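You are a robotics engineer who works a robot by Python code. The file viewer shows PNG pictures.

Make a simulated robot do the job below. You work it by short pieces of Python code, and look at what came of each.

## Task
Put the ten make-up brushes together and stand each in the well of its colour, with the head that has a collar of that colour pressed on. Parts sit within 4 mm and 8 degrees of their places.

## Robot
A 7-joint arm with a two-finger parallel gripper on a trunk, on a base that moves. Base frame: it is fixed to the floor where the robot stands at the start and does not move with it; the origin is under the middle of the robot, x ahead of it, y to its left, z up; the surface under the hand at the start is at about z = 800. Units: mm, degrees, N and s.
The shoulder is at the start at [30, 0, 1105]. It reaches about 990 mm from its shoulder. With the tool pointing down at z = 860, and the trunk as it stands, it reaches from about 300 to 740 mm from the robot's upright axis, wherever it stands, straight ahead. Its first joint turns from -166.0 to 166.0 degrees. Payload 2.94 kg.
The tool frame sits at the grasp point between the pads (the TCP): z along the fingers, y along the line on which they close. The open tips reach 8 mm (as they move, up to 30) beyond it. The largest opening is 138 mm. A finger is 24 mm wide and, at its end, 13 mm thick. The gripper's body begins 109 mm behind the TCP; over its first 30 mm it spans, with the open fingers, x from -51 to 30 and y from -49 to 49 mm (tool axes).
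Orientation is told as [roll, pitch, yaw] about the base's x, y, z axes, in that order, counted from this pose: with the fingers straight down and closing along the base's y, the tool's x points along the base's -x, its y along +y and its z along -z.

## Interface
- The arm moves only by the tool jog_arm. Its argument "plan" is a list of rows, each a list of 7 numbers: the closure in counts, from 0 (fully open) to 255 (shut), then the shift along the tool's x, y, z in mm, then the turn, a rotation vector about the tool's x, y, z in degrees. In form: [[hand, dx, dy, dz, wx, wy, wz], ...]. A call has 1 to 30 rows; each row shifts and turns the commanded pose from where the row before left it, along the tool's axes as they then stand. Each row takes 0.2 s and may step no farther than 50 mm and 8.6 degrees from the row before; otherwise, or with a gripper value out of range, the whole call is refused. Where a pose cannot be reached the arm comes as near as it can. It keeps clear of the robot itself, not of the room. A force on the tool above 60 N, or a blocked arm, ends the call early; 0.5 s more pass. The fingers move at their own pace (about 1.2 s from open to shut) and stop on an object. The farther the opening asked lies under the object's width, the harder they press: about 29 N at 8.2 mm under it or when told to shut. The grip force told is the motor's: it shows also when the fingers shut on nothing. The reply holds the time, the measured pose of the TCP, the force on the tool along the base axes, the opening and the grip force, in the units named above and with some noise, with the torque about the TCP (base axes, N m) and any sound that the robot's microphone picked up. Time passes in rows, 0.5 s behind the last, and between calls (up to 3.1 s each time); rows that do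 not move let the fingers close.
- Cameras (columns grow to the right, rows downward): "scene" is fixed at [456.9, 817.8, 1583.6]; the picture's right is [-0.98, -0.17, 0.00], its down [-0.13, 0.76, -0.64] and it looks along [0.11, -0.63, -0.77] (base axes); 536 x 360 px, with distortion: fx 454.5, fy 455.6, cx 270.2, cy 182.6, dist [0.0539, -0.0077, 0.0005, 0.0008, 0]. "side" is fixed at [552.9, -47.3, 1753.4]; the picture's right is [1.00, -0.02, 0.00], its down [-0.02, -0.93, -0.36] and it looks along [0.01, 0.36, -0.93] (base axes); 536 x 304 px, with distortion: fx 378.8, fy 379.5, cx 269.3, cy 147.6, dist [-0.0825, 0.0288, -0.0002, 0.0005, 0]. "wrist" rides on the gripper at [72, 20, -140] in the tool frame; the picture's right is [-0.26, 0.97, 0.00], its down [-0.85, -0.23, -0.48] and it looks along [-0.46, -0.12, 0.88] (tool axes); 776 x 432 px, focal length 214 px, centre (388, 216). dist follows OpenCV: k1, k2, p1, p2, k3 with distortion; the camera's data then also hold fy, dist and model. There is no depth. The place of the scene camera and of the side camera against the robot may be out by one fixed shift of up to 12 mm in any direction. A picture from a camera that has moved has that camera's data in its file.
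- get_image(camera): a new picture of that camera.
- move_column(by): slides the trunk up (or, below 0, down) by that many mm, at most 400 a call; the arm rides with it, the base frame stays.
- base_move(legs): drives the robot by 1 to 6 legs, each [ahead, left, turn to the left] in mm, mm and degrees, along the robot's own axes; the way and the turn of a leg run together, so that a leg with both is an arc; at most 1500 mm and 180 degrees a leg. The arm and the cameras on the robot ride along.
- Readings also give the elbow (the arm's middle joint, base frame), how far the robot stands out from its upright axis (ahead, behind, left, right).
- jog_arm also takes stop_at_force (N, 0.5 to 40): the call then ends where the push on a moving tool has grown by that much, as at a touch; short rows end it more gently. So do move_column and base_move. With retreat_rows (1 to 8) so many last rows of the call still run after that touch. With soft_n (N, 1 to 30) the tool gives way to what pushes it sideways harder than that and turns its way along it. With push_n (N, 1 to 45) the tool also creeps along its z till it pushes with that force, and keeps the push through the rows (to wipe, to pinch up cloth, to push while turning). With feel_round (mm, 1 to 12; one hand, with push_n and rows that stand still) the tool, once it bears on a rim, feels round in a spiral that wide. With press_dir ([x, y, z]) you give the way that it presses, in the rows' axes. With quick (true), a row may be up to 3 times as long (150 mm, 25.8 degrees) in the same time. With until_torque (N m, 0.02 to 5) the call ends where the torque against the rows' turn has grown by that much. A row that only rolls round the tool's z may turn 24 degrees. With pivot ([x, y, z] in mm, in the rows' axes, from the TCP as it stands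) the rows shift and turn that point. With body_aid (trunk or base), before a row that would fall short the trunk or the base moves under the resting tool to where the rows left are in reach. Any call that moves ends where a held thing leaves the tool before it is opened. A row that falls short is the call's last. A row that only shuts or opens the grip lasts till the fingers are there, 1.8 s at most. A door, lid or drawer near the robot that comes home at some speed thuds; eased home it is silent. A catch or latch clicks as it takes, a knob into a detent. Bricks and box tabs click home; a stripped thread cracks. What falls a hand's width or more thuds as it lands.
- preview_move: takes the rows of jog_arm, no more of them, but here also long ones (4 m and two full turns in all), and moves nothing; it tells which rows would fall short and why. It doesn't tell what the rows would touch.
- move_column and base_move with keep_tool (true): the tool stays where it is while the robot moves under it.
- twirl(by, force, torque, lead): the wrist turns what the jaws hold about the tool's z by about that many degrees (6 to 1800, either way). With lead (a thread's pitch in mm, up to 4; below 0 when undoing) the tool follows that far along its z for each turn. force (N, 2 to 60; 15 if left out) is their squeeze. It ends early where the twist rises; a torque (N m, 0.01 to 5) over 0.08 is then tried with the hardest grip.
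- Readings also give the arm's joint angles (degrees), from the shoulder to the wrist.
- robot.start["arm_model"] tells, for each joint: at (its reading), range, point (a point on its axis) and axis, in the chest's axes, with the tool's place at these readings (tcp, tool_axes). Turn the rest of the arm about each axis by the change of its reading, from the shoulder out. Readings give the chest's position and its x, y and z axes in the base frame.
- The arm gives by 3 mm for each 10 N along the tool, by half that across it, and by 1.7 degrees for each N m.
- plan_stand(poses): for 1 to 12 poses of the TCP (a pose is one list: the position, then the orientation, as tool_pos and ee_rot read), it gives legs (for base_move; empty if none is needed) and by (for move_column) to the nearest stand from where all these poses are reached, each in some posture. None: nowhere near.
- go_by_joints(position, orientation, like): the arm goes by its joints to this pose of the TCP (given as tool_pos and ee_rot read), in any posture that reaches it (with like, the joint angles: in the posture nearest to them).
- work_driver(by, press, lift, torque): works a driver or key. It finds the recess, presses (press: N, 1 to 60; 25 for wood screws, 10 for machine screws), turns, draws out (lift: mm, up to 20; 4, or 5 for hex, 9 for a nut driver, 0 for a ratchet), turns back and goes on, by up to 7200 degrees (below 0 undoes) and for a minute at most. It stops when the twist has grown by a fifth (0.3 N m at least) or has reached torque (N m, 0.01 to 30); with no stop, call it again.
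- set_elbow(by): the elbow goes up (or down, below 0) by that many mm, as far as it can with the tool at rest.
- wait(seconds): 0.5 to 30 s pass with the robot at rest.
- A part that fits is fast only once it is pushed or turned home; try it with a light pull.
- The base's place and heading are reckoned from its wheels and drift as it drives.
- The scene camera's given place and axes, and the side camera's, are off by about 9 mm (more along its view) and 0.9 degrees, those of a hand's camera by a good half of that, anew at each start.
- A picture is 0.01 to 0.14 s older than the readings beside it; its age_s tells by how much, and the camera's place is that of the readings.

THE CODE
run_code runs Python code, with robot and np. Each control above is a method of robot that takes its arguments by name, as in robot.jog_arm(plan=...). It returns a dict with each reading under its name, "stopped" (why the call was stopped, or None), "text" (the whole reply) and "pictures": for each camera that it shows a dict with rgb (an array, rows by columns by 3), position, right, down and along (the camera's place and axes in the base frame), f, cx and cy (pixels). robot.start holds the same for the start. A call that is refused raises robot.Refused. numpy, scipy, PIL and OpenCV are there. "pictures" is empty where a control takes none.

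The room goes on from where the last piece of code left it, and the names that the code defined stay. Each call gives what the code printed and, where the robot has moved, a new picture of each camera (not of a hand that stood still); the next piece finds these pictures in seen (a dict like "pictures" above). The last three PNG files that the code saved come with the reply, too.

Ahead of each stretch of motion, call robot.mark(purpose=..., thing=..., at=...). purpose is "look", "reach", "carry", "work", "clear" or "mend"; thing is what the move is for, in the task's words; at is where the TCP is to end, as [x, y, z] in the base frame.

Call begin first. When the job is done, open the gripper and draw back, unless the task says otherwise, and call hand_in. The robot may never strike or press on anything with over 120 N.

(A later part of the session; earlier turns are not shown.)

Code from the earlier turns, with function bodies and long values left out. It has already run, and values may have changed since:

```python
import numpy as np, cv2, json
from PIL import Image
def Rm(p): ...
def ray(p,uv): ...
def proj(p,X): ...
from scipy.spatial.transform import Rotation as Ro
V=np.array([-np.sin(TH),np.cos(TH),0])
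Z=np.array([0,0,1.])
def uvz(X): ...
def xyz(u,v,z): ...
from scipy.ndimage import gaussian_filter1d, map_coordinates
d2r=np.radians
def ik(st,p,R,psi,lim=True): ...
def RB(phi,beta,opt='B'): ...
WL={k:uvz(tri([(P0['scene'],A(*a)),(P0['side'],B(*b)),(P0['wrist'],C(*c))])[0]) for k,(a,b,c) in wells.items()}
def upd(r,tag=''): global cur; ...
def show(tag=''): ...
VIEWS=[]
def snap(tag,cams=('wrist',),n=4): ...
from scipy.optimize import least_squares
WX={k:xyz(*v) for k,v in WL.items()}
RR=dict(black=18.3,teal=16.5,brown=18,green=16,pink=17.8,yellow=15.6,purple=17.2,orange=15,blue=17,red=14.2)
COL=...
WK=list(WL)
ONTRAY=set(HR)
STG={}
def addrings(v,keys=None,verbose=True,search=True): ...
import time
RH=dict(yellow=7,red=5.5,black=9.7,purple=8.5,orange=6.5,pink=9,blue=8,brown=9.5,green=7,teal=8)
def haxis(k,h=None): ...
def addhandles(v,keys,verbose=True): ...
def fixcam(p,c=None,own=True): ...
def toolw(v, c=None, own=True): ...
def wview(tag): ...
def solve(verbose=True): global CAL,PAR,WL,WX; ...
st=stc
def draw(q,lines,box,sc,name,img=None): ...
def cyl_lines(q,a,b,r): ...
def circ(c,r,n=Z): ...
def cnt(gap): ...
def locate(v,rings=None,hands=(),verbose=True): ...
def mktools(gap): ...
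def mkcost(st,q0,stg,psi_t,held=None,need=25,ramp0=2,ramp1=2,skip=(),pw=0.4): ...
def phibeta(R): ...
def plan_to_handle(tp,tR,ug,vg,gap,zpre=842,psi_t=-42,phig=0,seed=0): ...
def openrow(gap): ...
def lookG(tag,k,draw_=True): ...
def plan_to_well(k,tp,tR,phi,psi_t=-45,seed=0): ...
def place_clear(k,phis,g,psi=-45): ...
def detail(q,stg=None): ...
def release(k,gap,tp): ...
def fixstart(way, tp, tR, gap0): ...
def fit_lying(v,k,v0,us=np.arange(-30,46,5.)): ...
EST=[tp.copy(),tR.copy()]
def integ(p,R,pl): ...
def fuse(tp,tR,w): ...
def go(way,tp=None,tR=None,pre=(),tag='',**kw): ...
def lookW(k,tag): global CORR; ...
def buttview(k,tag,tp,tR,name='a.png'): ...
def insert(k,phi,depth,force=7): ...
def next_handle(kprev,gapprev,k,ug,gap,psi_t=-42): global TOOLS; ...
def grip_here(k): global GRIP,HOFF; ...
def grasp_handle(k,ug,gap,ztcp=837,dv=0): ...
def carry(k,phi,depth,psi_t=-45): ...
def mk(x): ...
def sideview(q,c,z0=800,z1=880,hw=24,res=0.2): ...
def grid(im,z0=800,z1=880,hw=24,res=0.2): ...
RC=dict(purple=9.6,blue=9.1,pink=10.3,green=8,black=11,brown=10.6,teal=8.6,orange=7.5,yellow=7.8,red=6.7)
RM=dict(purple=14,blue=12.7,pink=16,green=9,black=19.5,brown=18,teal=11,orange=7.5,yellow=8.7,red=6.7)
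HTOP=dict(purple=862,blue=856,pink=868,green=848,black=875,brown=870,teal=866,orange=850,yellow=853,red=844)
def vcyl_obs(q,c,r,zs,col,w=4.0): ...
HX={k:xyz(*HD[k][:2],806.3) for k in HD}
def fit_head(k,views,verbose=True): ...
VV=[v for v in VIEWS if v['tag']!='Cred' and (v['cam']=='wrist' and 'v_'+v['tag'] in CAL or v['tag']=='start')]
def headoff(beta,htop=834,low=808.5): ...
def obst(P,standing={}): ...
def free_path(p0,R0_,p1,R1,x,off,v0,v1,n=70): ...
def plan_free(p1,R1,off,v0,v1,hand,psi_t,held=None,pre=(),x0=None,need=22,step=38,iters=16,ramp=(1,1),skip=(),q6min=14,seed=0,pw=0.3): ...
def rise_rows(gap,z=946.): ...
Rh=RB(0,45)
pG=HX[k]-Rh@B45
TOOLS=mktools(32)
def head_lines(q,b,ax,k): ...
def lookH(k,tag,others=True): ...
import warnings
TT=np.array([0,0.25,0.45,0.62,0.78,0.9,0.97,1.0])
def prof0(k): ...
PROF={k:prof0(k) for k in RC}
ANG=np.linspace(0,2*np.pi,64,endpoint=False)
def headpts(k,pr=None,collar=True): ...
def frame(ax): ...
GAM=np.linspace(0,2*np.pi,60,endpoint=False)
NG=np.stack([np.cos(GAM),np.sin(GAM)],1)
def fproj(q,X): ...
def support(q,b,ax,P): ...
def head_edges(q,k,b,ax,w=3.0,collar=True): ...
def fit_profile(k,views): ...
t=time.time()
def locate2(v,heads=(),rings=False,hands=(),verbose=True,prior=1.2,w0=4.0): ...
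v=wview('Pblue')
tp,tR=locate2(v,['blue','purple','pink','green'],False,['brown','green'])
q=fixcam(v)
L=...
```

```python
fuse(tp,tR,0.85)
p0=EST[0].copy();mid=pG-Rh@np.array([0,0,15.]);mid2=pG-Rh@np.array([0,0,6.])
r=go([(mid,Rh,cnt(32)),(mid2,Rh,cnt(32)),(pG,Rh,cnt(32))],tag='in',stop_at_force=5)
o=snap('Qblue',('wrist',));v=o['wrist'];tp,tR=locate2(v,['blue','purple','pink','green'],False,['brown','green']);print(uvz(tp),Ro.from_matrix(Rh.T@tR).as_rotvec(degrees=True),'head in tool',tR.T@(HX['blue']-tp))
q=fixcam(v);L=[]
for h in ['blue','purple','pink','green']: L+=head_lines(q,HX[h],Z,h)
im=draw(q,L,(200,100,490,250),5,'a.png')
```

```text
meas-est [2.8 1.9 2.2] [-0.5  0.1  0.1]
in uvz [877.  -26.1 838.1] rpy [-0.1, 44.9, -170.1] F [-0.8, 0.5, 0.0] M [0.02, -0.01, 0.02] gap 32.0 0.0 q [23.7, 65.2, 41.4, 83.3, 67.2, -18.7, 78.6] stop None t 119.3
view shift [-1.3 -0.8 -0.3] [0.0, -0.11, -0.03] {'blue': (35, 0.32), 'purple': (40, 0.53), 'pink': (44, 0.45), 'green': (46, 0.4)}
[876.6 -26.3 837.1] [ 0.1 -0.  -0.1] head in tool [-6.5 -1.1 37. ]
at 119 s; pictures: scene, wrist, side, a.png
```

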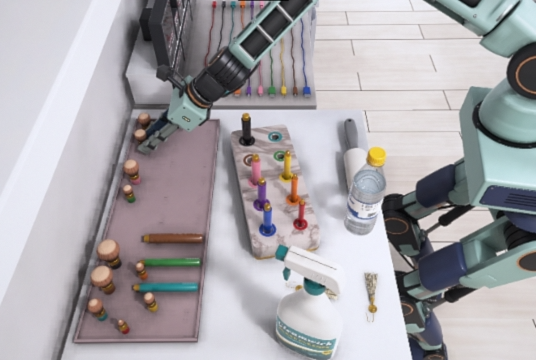

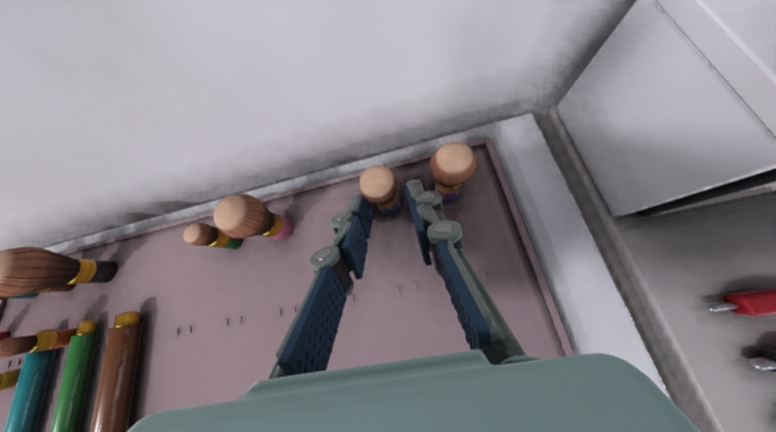

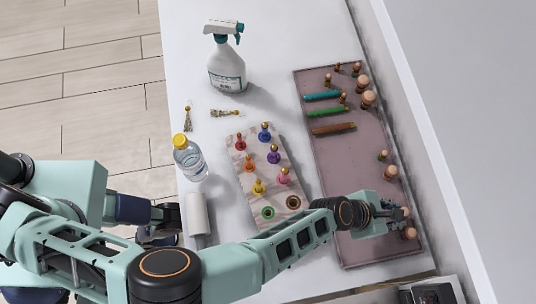

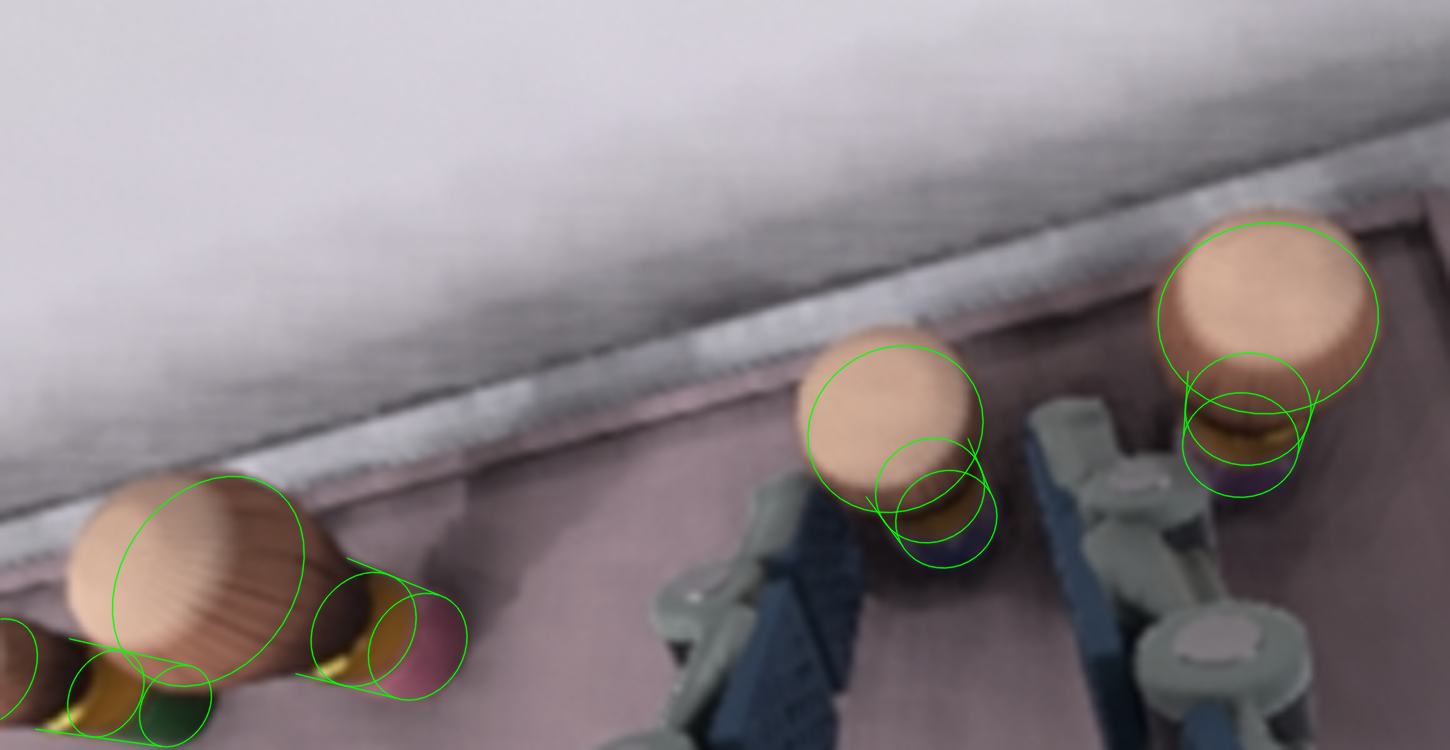

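```python
fuse(tp,tR,0.7)
r=upd(robot.jog_arm(plan=[openrow(2*RC['blue']-10)]),'close');show('close');print(r['text'])
def fit_held(v,k,b0,ax0,tp,tR,verbose=True,prior=(1.5,0.5,1.5,3.,1.)):
    """head's pose in the tool frame, from its outline; b0,ax0 in tool frame"""
    q=fixcam(v);P=headpts(k);x=np.zeros(5);e1=np.cross([0,1.,0],ax0)
    def mk(x):
        a=ax0+d2r(x[3])*e1+d2r(x[4])*np.array([0,1.,0]);a/=np.linalg.norm(a);return b0+x[:3],a
    for w in(4,2,1.5):
        b,a=mk(x);E=head_edges(q,k,tp+tR@b,tR@a,w)
        def fun(x):
            b,a=mk(x);return np.r_[x/np.array(prior),(support(q,tp+tR@b,tR@a,P)[0][E[:,0].astype(int)]-E[:,1])/0.8]
        o=least_squares(fun,x,loss='soft_l1');x=o.x
    b,a=mk(x)
    if verbose: print('held',b,'tilt',x[3:],'n',len(E),'collar',int((E[:,2]<3).sum()),'res',np.std(o.fun[5:]*0.8).round(2))
    return b,a
o=snap('Cblue',('wrist','scene'));v=o['wrist'];tp,tR=locate2(v,['purple','pink','green'],False,['brown','green']);print(uvz(tp),Ro.from_matrix(Rh.T@tR).as_rotvec(degrees=True),'head in tool',tR.T@(HX['blue']-tp))
b_,a_=fit_held(v,'blue',np.array([-6.5,0,37]),Rh.T@Z,tp,tR)
q=fixcam(v);L=head_lines(q,tp+tR@b_,tR@a_,'blue')
im=draw(q,L,(330,140,450,250),8,'a.png')
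```

```text
meas-est [-0.8 -1.5 -0.8] [0.  0.  0.1]
close uvz [876.9 -25.9 838.1] rpy [-0.1, 45.1, -170.0] F [-0.6, -0.2, 0.1] M [0.02, 0.02, -0.01] gap 19.4 28.3 q [24.1, 65.5, 41.9, 83.6, 65.4, -19.0, 79.9] stop None t 120.0
time_s: 120.0
tool_pos: [868.1, 126.8, 838.1]
ee_rot: [-0.1, 45.1, -170.0]
wrist_force: [-0.6, -0.2, 0.1]
mean force: [-0.08, 0.22, 0.2]
moment: [0.02, 0.02, -0.01]
finger_gap: 19.4
grip_force: 28.3
joint angles: [24.1, 65.5, 41.9, 83.6, 65.4, -19.0, 79.9]
elbow: [427.7, -45.8, 1231.0]
joints allow a turn about the tool's z of: [140.0, -360.0]
trunk travel left (down, up): [-326.0, 128.0]
robot x, y, heading: [80.2, 66.9, 0.1]
stands out: [822.0, 283.0, 283.0, 283.0]
chest position: [78.4, 68.5, 1106.5]
chest axes: [[1.0, 0.0023, 0.0], [-0.0023, 1.0, 0.0], [0.0, 0.0, 1.0]]
view shift [-0.2  0.2 -1.9] [-0.03, -0.1, 0.03] {'purple': (37, 0.43), 'pink': (44, 0.44), 'green': (47, 0.39)}
[876.6 -26.2 837.2] [ 0.1  0.4 -0. ] head in tool [-6.8 -1.  37.1]
held [-7.4 -0.  36.9] tilt [-2.4 -0.1] n 32 collar 2 res 0.22
at 120 s; pictures: scene, wrist, side, a.png
```

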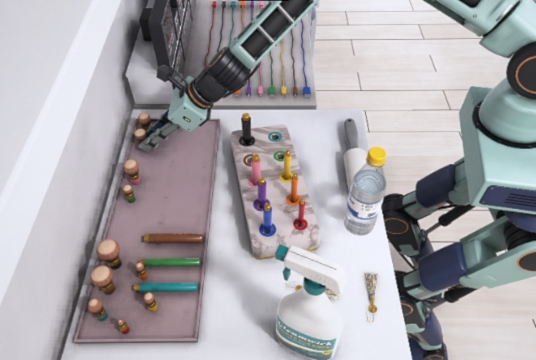

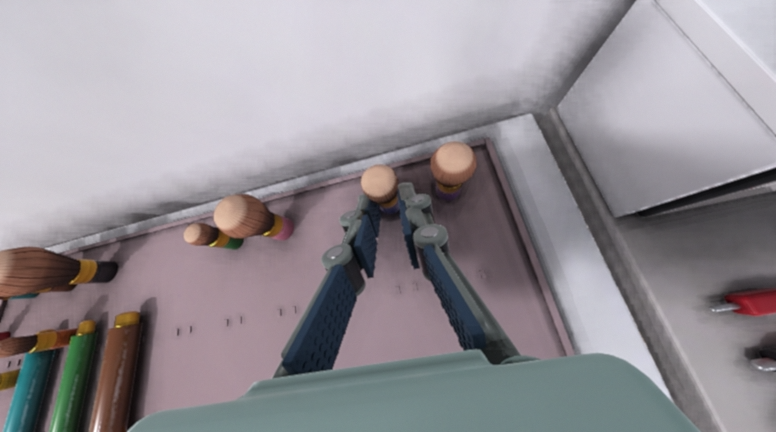

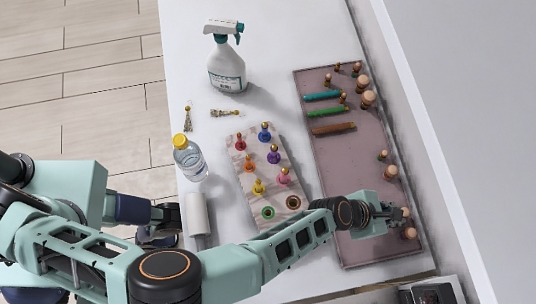

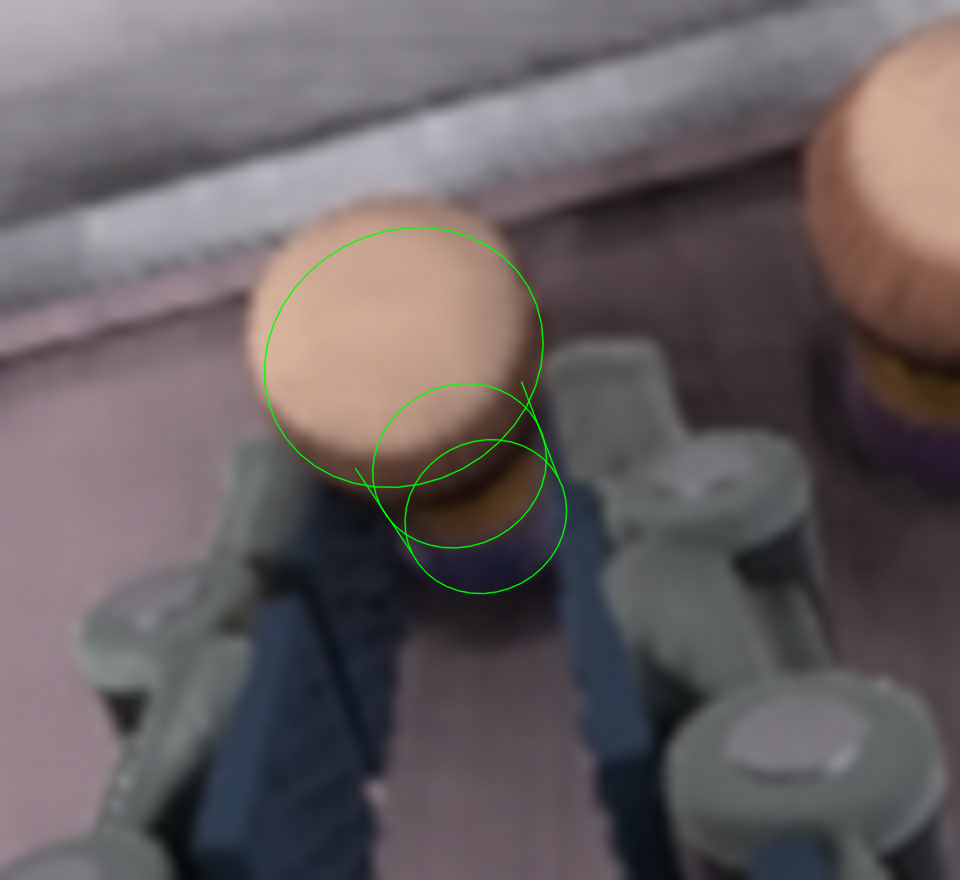

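```python
print([(i,v['tag'],v['cam'][0:2]) for i,v in enumerate(VIEWS) if v['cam']=='wrist'])
print(RH,RR)
o=snap('tops',('scene','side'),16)
def tops(k,views,verbose=True):
    A=[];b=[]
    for v in views:
        q=fixcam(v);c=np.r_[WX[k][:2],900]
        ob=vcyl_obs(q,c,RH[k],np.arange(888,907,2.),COL[k],4.5 if v['cam']=='wrist' else 5.5)
        if ob is None: continue
        n,m,mmpx,wd=ob;sg=np.hypot(0.25*mmpx,0.35 if v['cam']=='wrist' else 0.4)
        if verbose: print('  ',v['tag'],v['cam'],uvz(n)[:2],round(m,2),'mm/px',round(mmpx,2),'w',round(wd,1))
        A.append(n[:2]/sg);b.append(m/sg)
    A+=[np.array([1/3,0]),np.array([0,1/3])];b+=[0,0]
    x=np.linalg.lstsq(np.array(A),np.array(b),rcond=None)[0];return np.r_[x,0],np.sqrt(np.diag(np.linalg.inv(np.array(A).T@np.array(A))))
for k in STG:
    i0=[i for i,v in enumerate(VIEWS) if v['tag']=='R'+k];i0=i0[0] if i0 else len(VIEWS)-8
    vs=[v for v in VIEWS[i0:] if v['cam']=='wrist']+[o['scene'],o['side']]
    print(k);x,sd=tops(k,vs);print(k,'top offset',uvz(x),sd)
```

```text
[(2, 'start', 'wr'), (3, 'stand1', 'wr'), (4, 'M', 'wr'), (7, 'N', 'wr'), (10, 'G1', 'wr'), (12, 'G1c', 'wr'), (14, 'H1', 'wr'), (17, 'H1i', 'wr'), (19, 'G2', 'wr'), (20, 'Cblue', 'wr'), (21, 'H2', 'wr'), (24, 'Iblue', 'wr'), (25, 'Rblue', 'wr'), (27, 'G3', 'wr'), (29, 'G3c', 'wr'), (30, 'G3d', 'wr'), (31, 'Cred', 'wr'), (32, 'Cred', 'wr'), (33, 'H3', 'wr'), (36, 'Ired', 'wr'), (37, 'Ired2', 'wr'), (38, 'Rred', 'wr'), (40, 'Gpurple', 'wr'), (41, 'Cpurple', 'wr'), (42, 'Hpurple', 'wr'), (45, 'Ipurple', 'wr'), (46, 'Rpurple', 'wr'), (48, 'Gorange', 'wr'), (49, 'Corange', 'wr'), (50, 'Horange', 'wr'), (53, 'Iorange', 'wr'), (54, 'Rorange', 'wr'), (56, 'Gpink', 'wr'), (57, 'Cpink', 'wr'), (58, 'Hpink', 'wr'), (61, 'Ipink', 'wr'), (62, 'Rpink',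 'wr'), (64, 'Gyellow', 'wr'), (65, 'Cyellow', 'wr'), (66, 'Hyellow', 'wr'), (69, 'Iyellow', 'wr'), (70, 'Ryellow', 'wr'), (72, 'Pblue', 'wr'), (74, 'Qblue', 'wr'), (75, 'Cblue', 'wr')]
{'yellow': 7, 'red': 5.7, 'black': 9.8, 'purple': 8.3, 'orange': 6.3, 'pink': 9.3, 'blue': 7.8, 'brown': 9.3, 'green': 6.8, 'teal': 7.3} {'black': 18.3, 'teal': 16.5, 'brown': 18, 'green': 16, 'pink': 17.8, 'yellow': 15.6, 'purple': 17.2, 'orange': 15, 'blue': 17, 'red': 14.2}
black
black top offset [0. 0. 0.] [3. 3.]
blue
   Rblue wrist [-0.8  0.6] 0.08 mm/px 0.83 w 14.7
   G3 wrist [-0.8 -0.5] 0.37 mm/px 1.88 w 15.0
   H3 wrist [-0.8  0.5] 0.34 mm/px 1.06 w 15.5
   Ired wrist [-0.8  0.5] 0.12 mm/px 1.02 w 15.8
   Ired2 wrist [-0.8  0.5] 0.21 mm/px 0.98 w 15.5
   Rred wrist [-0.8  0.5] 0.24 mm/px 0.98 w 15.6
   Ipurple wrist [-0.9  0.5] 0.37 mm/px 0.99 w 15.2
   Rpurple wrist [-0.9  0.5] 0.5 mm/px 0.99 w 15.3
   Iorange wrist [-0.9  0.4] 0.32 mm/px 1.2 w 14.8
   Rorange wrist [-0.9  0.4] 0.31 mm/px 1.2 w 14.9
   Hpink wrist [-0.9  0.4] -0.05 mm/px 1.26 w 15.1
   Ipink wrist [-0.9  0.4] 0.3 mm/px 1.18 w 15.1
   Rpink wrist [-0.9  0.4] 0.03 mm/px 1.18 w 15.1
   Iyellow wrist [-0.9  0.4] 0.46 mm/px 1.43 w 14.7
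   Ryellow wrist [-0.9  0.4] 0.47 mm/px 1.43 w 14.5
   tops scene [1. 0.] -0.08 mm/px 1.88 w 15.1
blue top offset [-0.3 -0.   0. ] [0.2 0.5]
red
   Rred wrist [-1.   0.3] 2.16 mm/px 0.81 w 13.0
   Hpurple wrist [-1.   0.2] 0.13 mm/px 0.94 w 10.6
   Ipurple wrist [-1.   0.2] 0.19 mm/px 0.84 w 10.9
   Rpurple wrist [-1.   0.2] 0.27 mm/px 0.84 w 10.9
   Iorange wrist [-1.   0.2] 0.25 mm/px 1.05 w 10.3
   Rorange wrist [-1.   0.2] 0.15 mm/px 1.05 w 10.2
   Hpink wrist [-1.   0.2] -0.37 mm/px 1.13 w 11.2
   Ipink wrist [-1.   0.1] -0.07 mm/px 1.05 w 11.0
   Rpink wrist [-1.   0.1] -0.3 mm/px 1.05 w 11.0
   Hyellow wrist [-1.   0.2] 0.17 mm/px 1.34 w 10.6
   Iyellow wrist [-1.   0.2] 0.49 mm/px 1.28 w 10.6
   Ryellow wrist [-1.   0.2] 0.55 mm/px 1.28 w 10.7
   tops scene [ 1.  -0.1] -0.03 mm/px 1.9 w 10.7
red top offset [1.  6.9 0. ] [0.1 2.2]
purple
   Rpurple wrist [-0.7  0.7] 0.46 mm/px 0.8 w 16.5
   Horange wrist [-0.8  0.6] 0.34 mm/px 1.07 w 16.9
   Iorange wrist [-0.8  0.6] 0.29 mm/px 0.99 w 18.1
   Rorange wrist [-0.8  0.6] 0.1 mm/px 0.99 w 18.1
   Ipink wrist [-0.8  0.5] 0.61 mm/px 0.97 w 17.0
   Rpink wrist [-0.8  0.5] 0.49 mm/px 0.97 w 16.8
   tops scene [1. 0.] -0.62 mm/px 1.96 w 15.8
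purple top offset [-0.6 -0.1  0. ] [0.4 0.9]
orange
   Rorange wrist [-0.9  0.3] 0.01 mm/px 0.81 w 11.0
   Hpink wrist [-1.   0.3] -0.03 mm/px 0.91 w 11.9
   Ipink wrist [-1.   0.3] 0.16 mm/px 0.8 w 12.2
   Rpink wrist [-1.   0.3] 0.01 mm/px 0.8 w 12.0
   Iyellow wrist [-0.9  0.3] 0.34 mm/px 1.04 w 11.3
   Ryellow wrist [-0.9  0.3] 0.37 mm/px 1.04 w 11.4
   tops scene [ 1.  -0.1] -0.31 mm/px 1.98 w 11.8
orange top offset [-0.1  0.   0. ] [0.3 2. ]
pink
   Hyellow wrist [-0.7  0.7] -1.33 mm/px 1.1 w 16.4
   tops scene [1. 0.] -0.12 mm/px 2.05 w 17.4
pink top offset [ 0.  -1.8  0. ] [0.5 0.9]
yellow
   Ryellow wrist [-0.9  0.5] 0.24 mm/px 0.81 w 12.5
   tops scene [ 1.  -0.1] -0.09 mm/px 2.07 w 12.9
yellow top offset [-0.1  0.3  0. ] [0.5 1.4]
at 120 s; pictures: none, as the robot has not moved
```

```python
ZS=911.5
def press_clear(k,phis,beta,B,gap,psis=(-45,),stg=None):
    global TOOLS
    TOOLS=mktools(gap);stg={a:b for a,b in (stg or STG).items() if a!=k}
    for phi in phis:
        R=RB(phi,beta);o=[]
        for psi in psis:
            q=ik(st,np.r_[WX[k][:2],ZS]-R@B,R,psi,False)
            if q is None: o.append('none');continue
            q=q[0];o.append(f'psi {psi} q {q.round()} {detail(q,stg)[:2]}')
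        print(phi,' | '.join(o))
Bh=np.array([-7.0,0,37.0])
press_clear('blue',(0,10,20,30,40,50),45,Bh,32,(-37,))
press_clear('blue',(0,10,20,30,40,50),45,Bh,32,(-52,))
```

```text
0 psi -37 q [  15.   40.   69.  136. -115.   58.  -56.] [(17.1, 'bottle', 'tool'), (23.8, 's_purple', 'tool')]
10 psi -37 q [  23.   39.   70.  139. -123.   49.  -61.] [(7.0, 'bottle', 'tool'), (24.1, 's_purple', 'tool')]
20 psi -37 q [  31.   39.   71.  140. -131.   39.  -67.] [(6.5, 'bottle', 'tool'), (23.4, 's_purple', 'tool')]
30 psi -37 q [  37.   39.   71.  139. -138.   27.  -73.] [(20.8, 's_purple', 'tool'), (21.2, 'bottle', 'tool')]
40 psi -37 q [  41.   40.   69.  136. -143.   15.  -80.] [(18.5, 's_purple', 'tool'), (21.3, 's_red', 'tool')]
50 psi -37 q [  43.   41.   66.  132. -138.    3.  -96.] [(15.8, 's_purple', 'tool'), (19.1, 's_red', 'tool')]
0 psi -52 q [  21.   53.   78.  136. -117.   71.  -62.] [(17.1, 'bottle', 'tool'), (23.8, 's_purple', 'tool')]
10 psi -52 q [  28.   53.   80.  139. -122.   61.  -70.] [(7.0, 'bottle', 'tool'), (24.1, 's_purple', 'tool')]
20 psi -52 q [  36.   53.   80.  140. -126.   50.  -80.] [(6.5, 'bottle', 'tool'), (23.4, 's_purple', 'tool')]
30 psi -52 q [  42.   53.   80.  139. -127.   38.  -91.] [(20.8, 's_purple', 'tool'), (21.2, 'bottle', 'tool')]
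40 psi -52 q [  47.   53.   79.  136. -123.   26. -107.] [(18.5, 's_purple', 'tool'), (21.3, 's_red', 'tool')]
50 psi -52 q [  49.   54.   77.  132. -102.   16. -138.] [(15.8, 's_purple', 'tool'), (19.1, 's_red', 'tool')]
at 120 s; pictures: none, as the robot has not moved
```

```python
def heldpts(k,B,a):
    H=HTOP[k]-806.3
    return np.array([(*(B+a*h),r) for h,r in((RC[k]*0.7,RC[k]),(20,RC[k]),(24.7+0.55*(H-24.7),RM[k]))])
def plan_head_carry(k,phi,beta,psi_t,zh=932.,seed=0,iters=14,x0=None,need=20):
    global TOOLS
    TOOLS=mktools(2*RC[k]+1);ONTRAY.discard(k)
    R1=RB(phi,beta);p1=np.r_[WX[k][:2],zh]-R1@Bh
    return plan_free(p1,R1,Bh,Z*14,Z*14,cnt(2*RC[k]-10),psi_t,held=heldpts(k,Bh,Ah),x0=x0 or [0,0,40,0,0,35,0,0,0,0,0],need=need,ramp=(2,2),seed=seed,iters=iters)
Ah=Rh.T@Z
way,info=plan_head_carry('blue',35,45,-46)
print([uvz(p+R@Bh).round().tolist() for p,R,h in way])
```

```text
cost 52.9 [ 7.  -6.6 17.4 -0.7  0.1 12.6  7.6 -1.5 10.2 -0.  -0.1]
0 [867.6 -20.1 869.9] w [ 674.  -38. 1060.] [ 25.  60.  40.  86.  75. -13.  72.] psi -34 dq 9.0 23 h_purple/tool (30.2, 'tray') err 0.0
3 [787.4  42.2 908.9] w [ 600.  -42. 1087.] [ 39.  56.  53. 104.  62.  -6.  73.] psi -41 dq 5.0 27 s_black/tool (70.6, 'h_pink') err 0.0
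6 [707.1 110.  938.5] w [ 532.   -7. 1111.] [ 49.  55.  66. 119.  55. -10.  73.] psi -49 dq 5.0 40 s_pink/tool (77.7, 's_pink') err 0.0
9 [628.1 181.  963.9] w [ 464.   59. 1144.] [ 51.  51.  77. 132.  55. -20.  78.] psi -50 dq 4.0 23 s_purple/tool (24.0, 's_purple') err 0.0
11 [586.7 220.5 963.1] w [ 429.  110. 1155.] [ 46.  47.  81. 137.  58. -27.  82.] psi -47 dq 4.0 10 s_blue/tool (5.3, 's_blue') err 0.0
12 [(9, -48, -28, 75, 55), (9, -46, -27, 74, 54), (9, -45, -26, 74, 52)] [23. 45. 35. 27. 33. 47. 40. 38. 25. 23. 19. 10.] [30. 47. 56. 71. 82. 92. 78. 61. 39. 24. 18.  5.]
[[889.0, -18.0, 839.0], [863.0, 5.0, 856.0], [836.0, 29.0, 867.0], [808.0, 53.0, 879.0], [781.0, 76.0, 891.0], [754.0, 100.0, 901.0], [727.0, 124.0, 910.0], [700.0, 148.0, 918.0], [673.0, 172.0, 927.0], [646.0, 195.0, 934.0], [620.0, 218.0, 942.0], [604.0, 233.0, 932.0]]
at 120 s; pictures: none, as the robot has not moved
```

```python
k='blue'
robot.mark(purpose='carry',thing='blue brush head',at=[float(a) for a in way[-1][0]-Z*20])
r=go(way,tag='hover')
def lookP(k,tag,name='a.png',zb=None):
    global Bh,Ah
    o=snap(tag,('wrist','scene','side'),6);v=o['wrist'];tp,tR=locate(v,WK,(),False)
    print('rings',{a:n for a,(uv,n) in v['obs'].items()},'shift',uvz(CAL['v_'+tag][:3]))
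    b,a=fit_held(v,k,Bh,Ah,tp,tR)
    print('head bottom',uvz(tp+tR@b),'prior',uvz(tp+tR@Bh),'well',WL[k],'axis',uvz(tR@a*100))
    ims=[]
    for c_,hw,sc in(('wrist',45,8),('scene',22,16),('side',22,16)):
        q=fixcam(o[c_]);s0=np.r_[WX[k][:2],ZS];c0=proj(q,s0+Z*(5 if c_=='wrist' else 22))[0].astype(int)
        L=cyl_lines(q,s0-Z*60,s0,RH[k])+[circ(s0,RH[k])]+head_lines(q,tp+tR@b,tR@a,k)
        im=draw(q,L,(c0[0]-hw,c0[1]-hw,c0[0]+hw,c0[1]+hw),sc,None);im0=draw(q,[],(c0[0]-hw,c0[1]-hw,c0[0]+hw,c0[1]+hw),sc,None);ims.append(np.vstack([cv2.resize(im,(520,520)),cv2.resize(im0,(520,520))]))
    Image.fromarray(np.hstack(ims)).save(name);return o,tp,tR,b,a
o,tp,tR,b_,a_=lookP(k,'Vblue')
```

```text
hover uvz [583.7 217.5 965. ] rpy [-0.7, 45.2, -135.6] F [0.3, -0.2, 0.4] M [0.03, -0.01, -0.01] gap 19.4 28.4 q [47.0, 45.9, 81.0, 138.2, 57.0, -26.2, 83.6] stop None t 122.9
rings {'black': 43, 'teal': 72, 'brown': 72, 'green': 72, 'yellow': 44, 'purple': 34, 'red': 61} shift [ 0.3  0.3 -0.4]
held [-6.8  0.1 37.2] tilt [-1.2  0.2] n 33 collar 0 res 0.15
head bottom [601.7 231.3 933.2] prior [601.4 231.1 933.2] well [604.1 232.6 844.3] axis [  1.9   0.  100. ]
at 123 s; pictures: scene, wrist, side, a.png
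```

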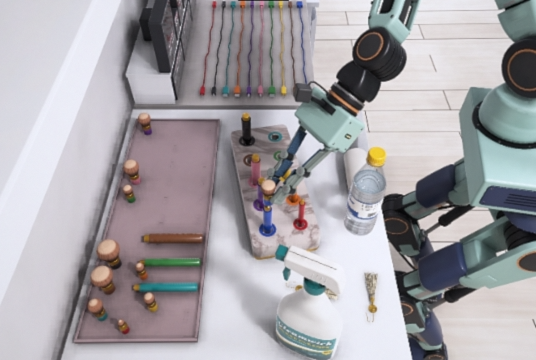

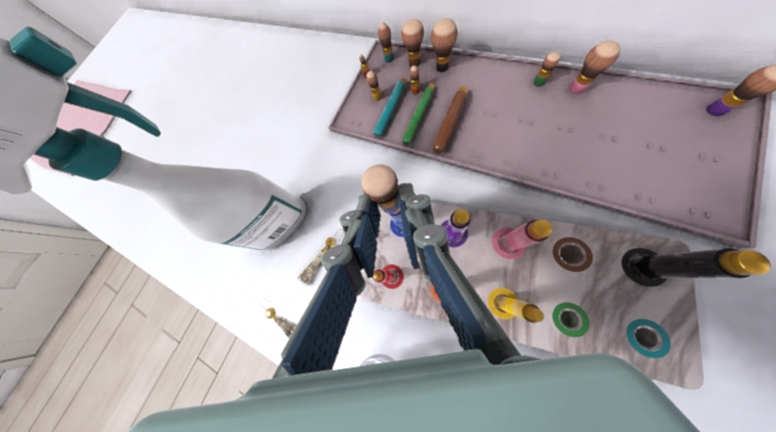

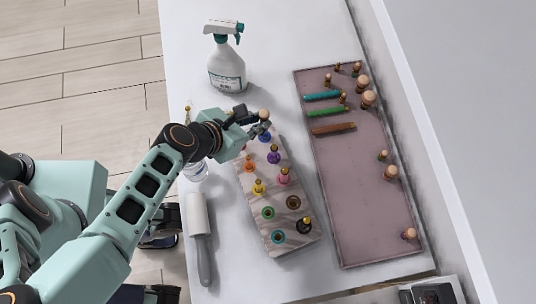

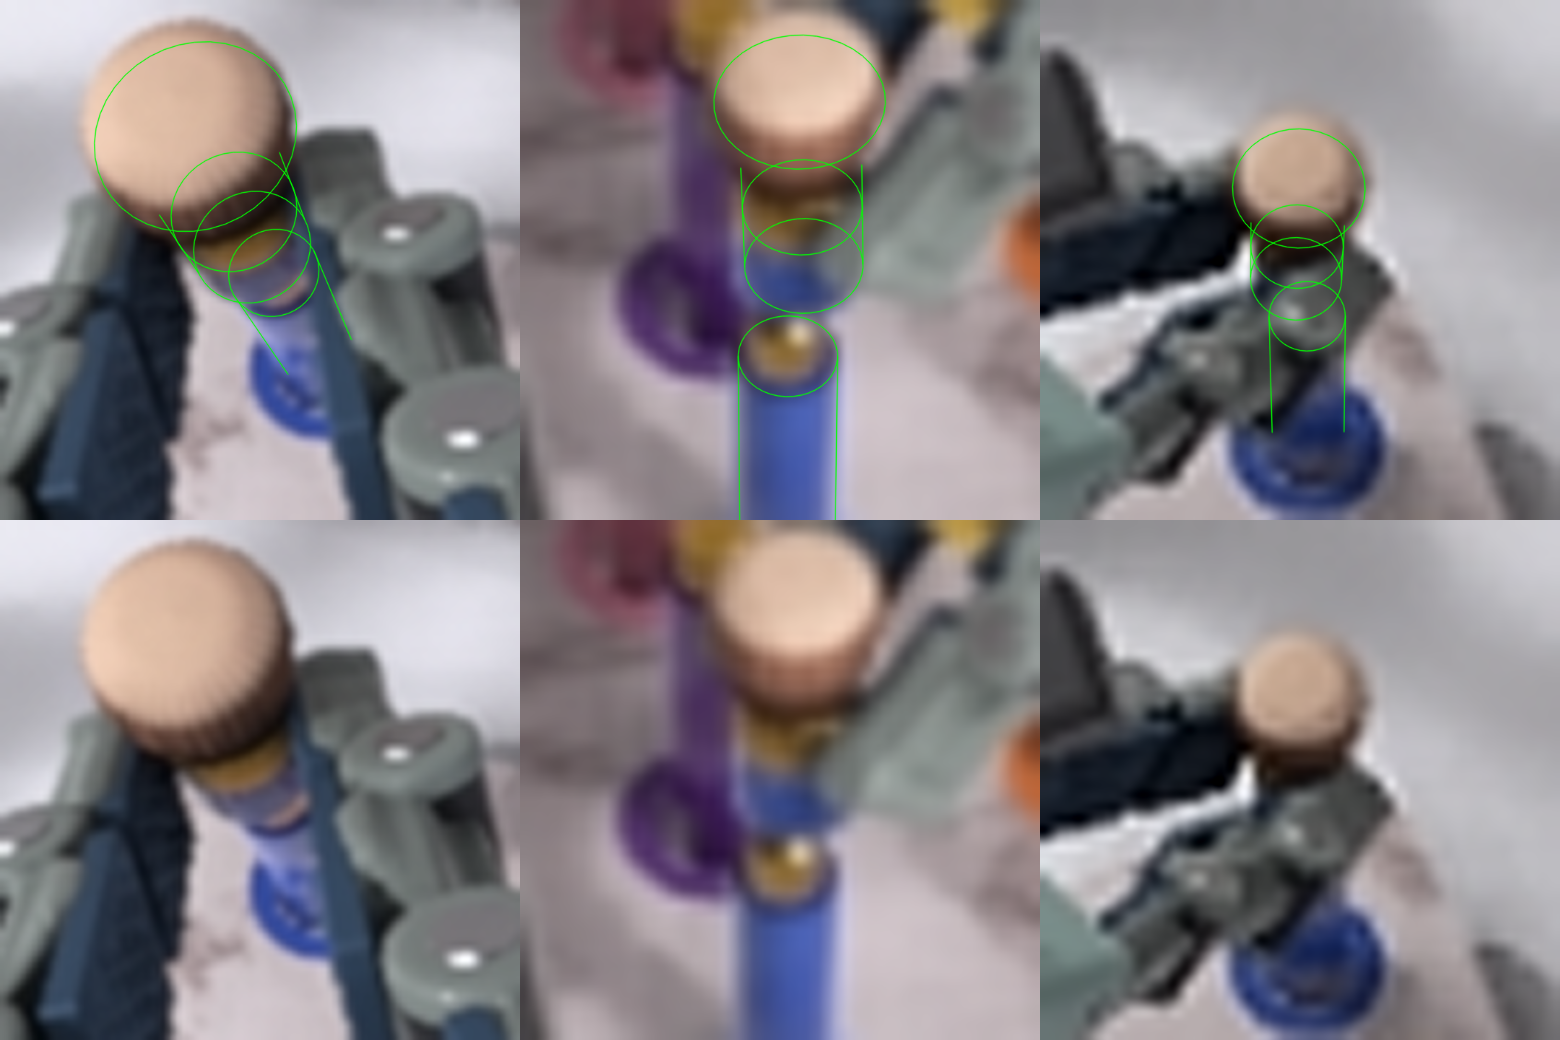

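```python
fuse(tp,tR,0.85);Bh=0.5*(Bh+b_)
Rp=RB(35,45);tgt=np.r_[WX[k][:2],0]+xyz(-0.4,0,0)
robot.mark(purpose='work',thing='blue brush head',at=[float(a) for a in tgt+Z*ZS-Rp@Bh])
way=[(tgt+Z*z-Rp@Bh,Rp,cnt(2*RC[k]-10)) for z in(929,925,921,917,913,910)]
r=go(way,tag='seat',stop_at_force=6);print(r['text'])
o,tp,tR,b_,a_=lookP(k,'Sblue')
```

```text
meas-est [-2.8 -1.7  1.1] [ 0.5 -0.  -0.2]
seat uvz [586.6 221.9 951. ] rpy [0.1, 45.2, -135.0] F [0.3, 0.4, -1.2] M [-0.01, 0.01, -0.01] gap 19.4 28.4 q [44.6, 49.1, 78.8, 138.0, 53.4, -29.2, 84.8] stop stopped in row 6: the force on the tool changed by as much as was asked; the commanded pose now lies on the row's line, as far along as the tool got t 124.5
   (stopped; estimate reset to reading)
time_s: 124.5
tool_pos: [539.2, 320.4, 951.0]
ee_rot: [0.1, 45.2, -135.0]
wrist_force: [0.3, 0.4, -1.2]
moment: [-0.01, 0.01, -0.01]
finger_gap: 19.4
grip_force: 28.4
joint angles: [44.6, 49.1, 78.8, 138.0, 53.4, -29.2, 84.8]
elbow: [329.9, -101.6, 1337.0]
joints allow a turn about the tool's z of: [130.0, -360.0]
trunk travel left (down, up): [-325.0, 128.0]
robot x, y, heading: [80.2, 66.9, 0.1]
stands out: [498.0, 283.0, 285.0, 283.0]
chest position: [78.6, 68.2, 1104.9]
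chest axes: [[1.0, 0.0023, 0.0], [-0.0023, 1.0, 0.0], [0.0, 0.0, 1.0]]
stopped in row 6: the force on the tool changed by as much as was asked; the commanded pose now lies on the row's line, as far along as the tool got
rings {'black': 42, 'teal': 70, 'brown': 72, 'green': 66, 'yellow': 44, 'purple': 34, 'red': 59} shift [ 0.3 -0.  -1.4]
held [-6.9  0.1 37.6] tilt [-1.3  0.2] n 33 collar 0 res 0.15
head bottom [605.1 234.1 918. ] prior [604.8 234.  918.3] well [604.1 232.6 844.3] axis [  1.5   1.  100. ]
at 124 s; pictures: scene, wrist, side, a.png
```

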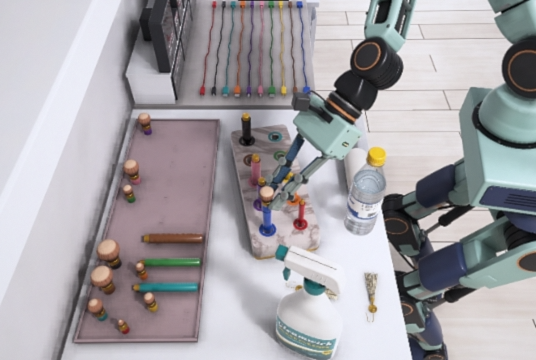

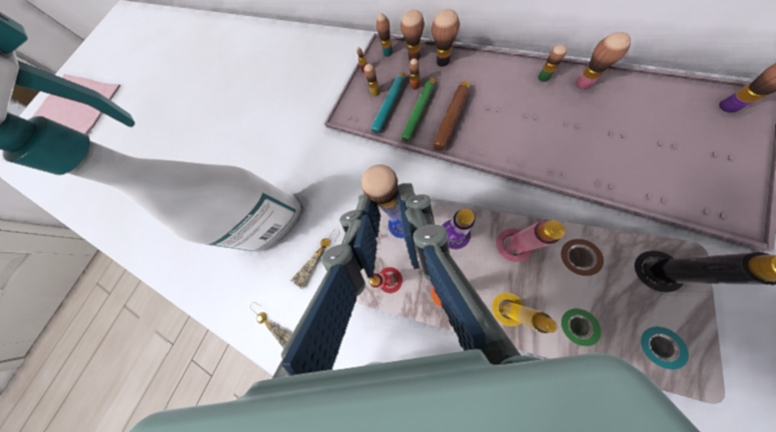

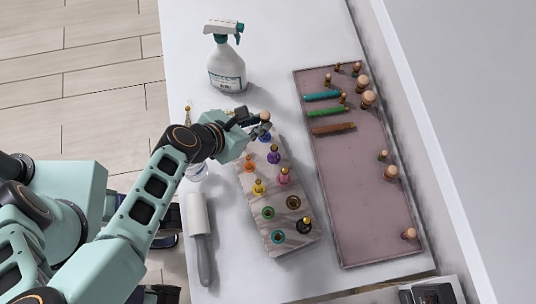

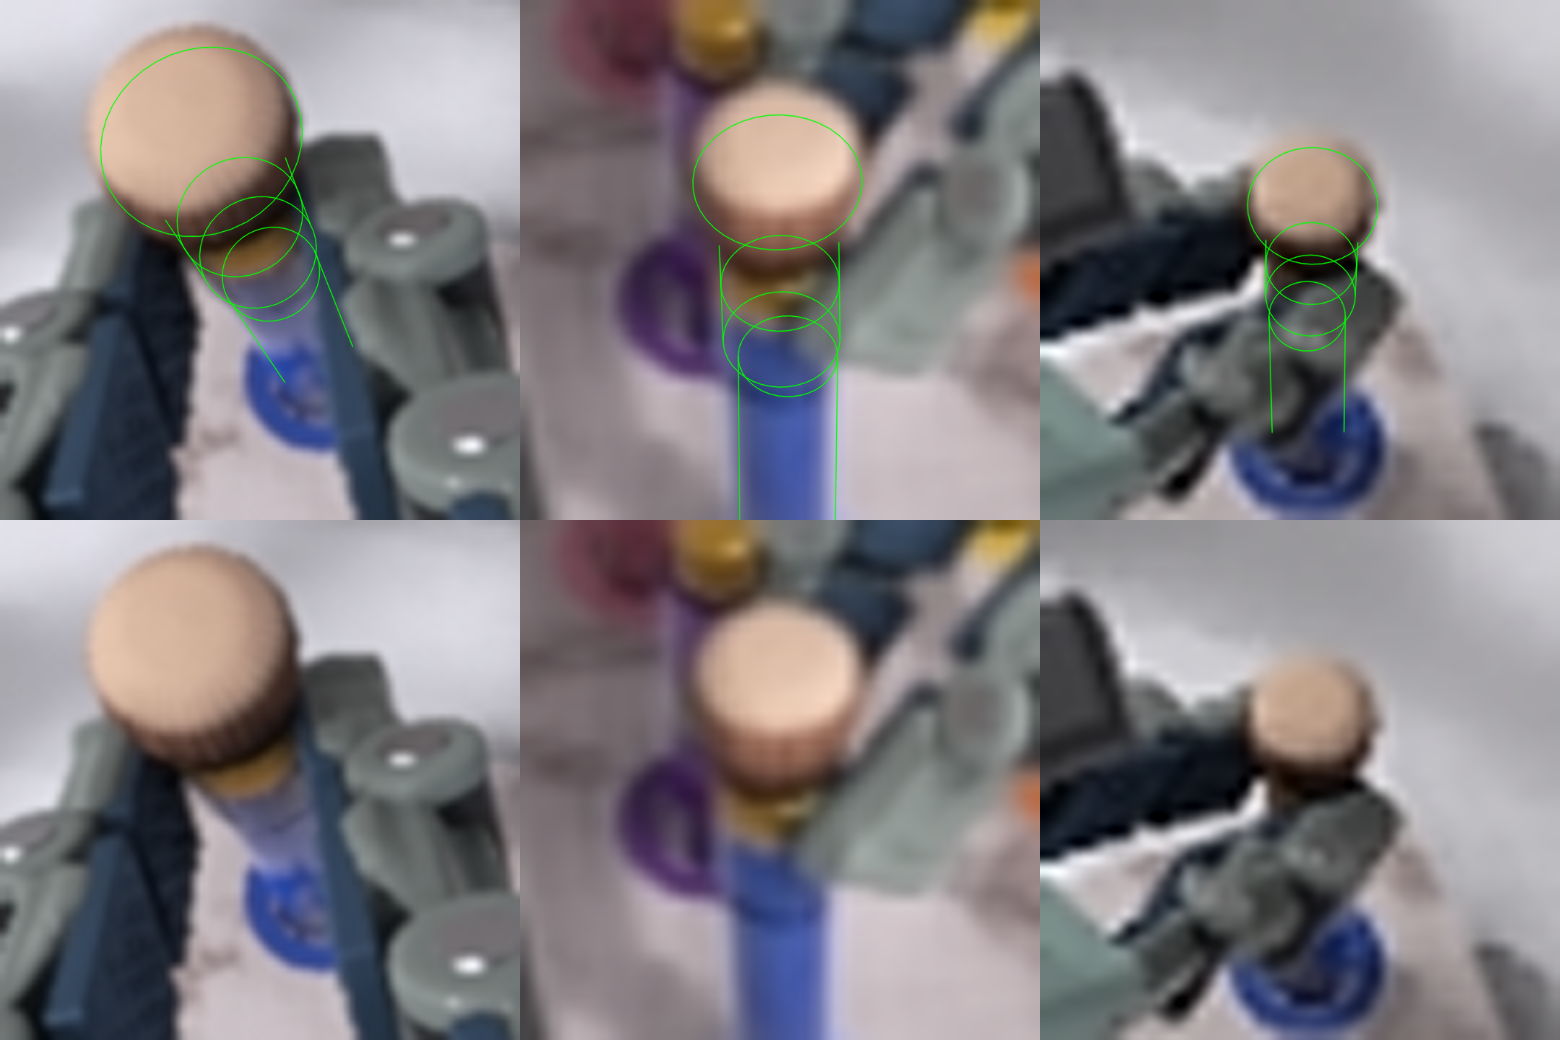

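```python
fuse(tp,tR,1)
dn=-(EST[1].T@Z);h=cnt(2*RC[k]-10)
r=upd(robot.jog_arm(plan=[[h,0,0,0,0,0,0]]*6,push_n=20,press_dir=[float(a) for a in dn]),'press');show('press');print(r['text'])
o,tp,tR,b_,a_=lookP(k,'Tblue')
```

```text
meas-est [ 0.5 -0.2 -1.7] [-0.  -0.  -0.1]
press uvz [587.3 221.7 944.1] rpy [0.9, 46.0, -134.3] F [-0.9, -1.2, 19.3] M [0.21, -0.23, 0.01] gap 19.4 29.1 q [44.2, 51.5, 78.0, 138.4, 49.8, -31.0, 85.6] stop None t 125.8
time_s: 125.8
tool_pos: [539.9, 320.3, 944.1]
ee_rot: [0.9, 46.0, -134.3]
wrist_force: [-0.9, -1.2, 19.3]
mean force: [-0.32, -0.63, 11.67]
moment: [0.21, -0.23, 0.01]
finger_gap: 19.4
grip_force: 29.1
joint angles: [44.2, 51.5, 78.0, 138.4, 49.8, -31.0, 85.6]
elbow: [337.2, -107.4, 1322.3]
joints allow a turn about the tool's z of: [130.0, -360.0]
trunk travel left (down, up): [-325.0, 128.0]
robot x, y, heading: [80.2, 66.9, 0.1]
stands out: [498.0, 283.0, 285.0, 283.0]
chest position: [76.0, 67.3, 1105.4]
chest axes: [[1.0, 0.0023, 0.0015], [-0.0023, 1.0, 0.0009], [-0.0015, -0.0009, 1.0]]
heard: snap
rings {'black': 52, 'teal': 72, 'brown': 72, 'green': 57, 'yellow': 39, 'red': 60} shift [-0.1  0.  -0.8]
held [-6.9  0.1 37.6] tilt [-1.4  0.2] n 34 collar 0 res 0.21
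head bottom [605.8 233.6 912.2] prior [605.5 233.4 912.5] well [604.1 232.6 844.3] axis [  0.   1. 100.]
at 126 s; pictures: scene, wrist, side, a.png
```

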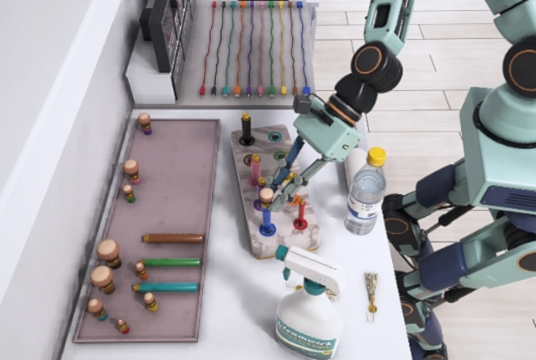

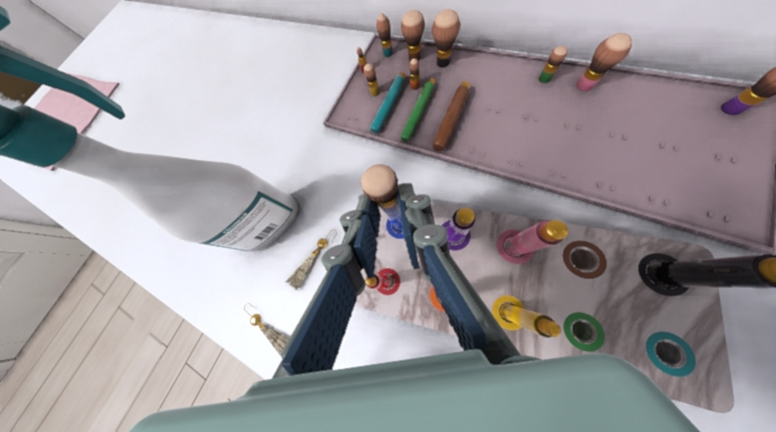

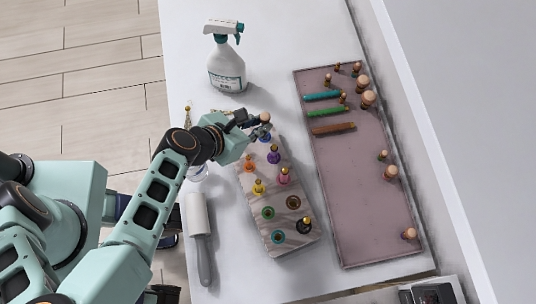

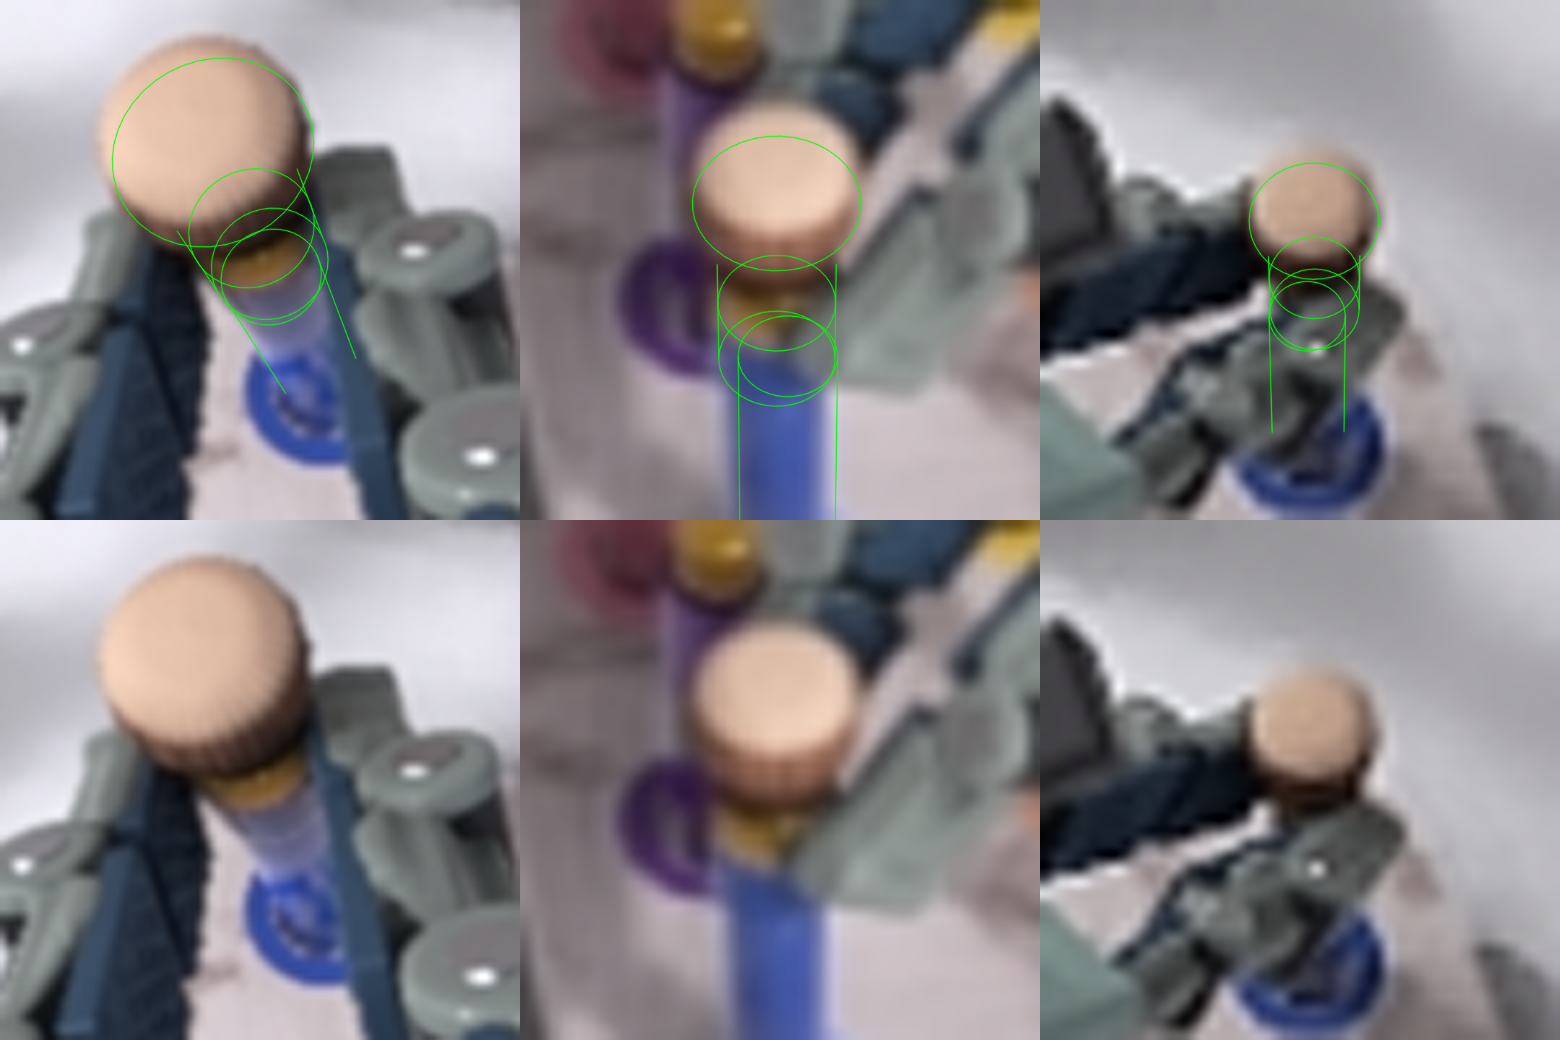

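```python
up_=EST[1].T@(Z*5.5+xyz(-0.5,-0.4,0))
r=upd(robot.jog_arm(plan=[[h,*[float(a) for a in up_],0,0,0]]*2,stop_at_force=30),'pull');show('pull');print([l for l in r['text'].split('\n') if 'heard' in l])
o,tp,tR,b_,a_=lookP(k,'Ublue')
```

```text
pull uvz [585.5 218.5 946.9] rpy [0.6, 45.1, -134.6] F [-1.0, 0.5, -0.4] M [0.0, 0.01, 0.01] gap 19.4 29.1 q [44.7, 49.3, 78.4, 138.3, 52.5, -29.2, 84.8] stop None t 126.7
[]
rings {'black': 46, 'teal': 72, 'brown': 72, 'green': 68, 'yellow': 43, 'purple': 34, 'red': 57} shift [0.2 0.1 0.2]
held [-6.6  0.1 37.2] tilt [-1.1  0.2] n 33 collar 0 res 0.21
head bottom [604.1 231.5 915. ] prior [603.8 231.4 914.9] well [604.1 232.6 844.3] axis [  1.1   1.3 100. ]
at 127 s; pictures: scene, wrist, side, a.png
```

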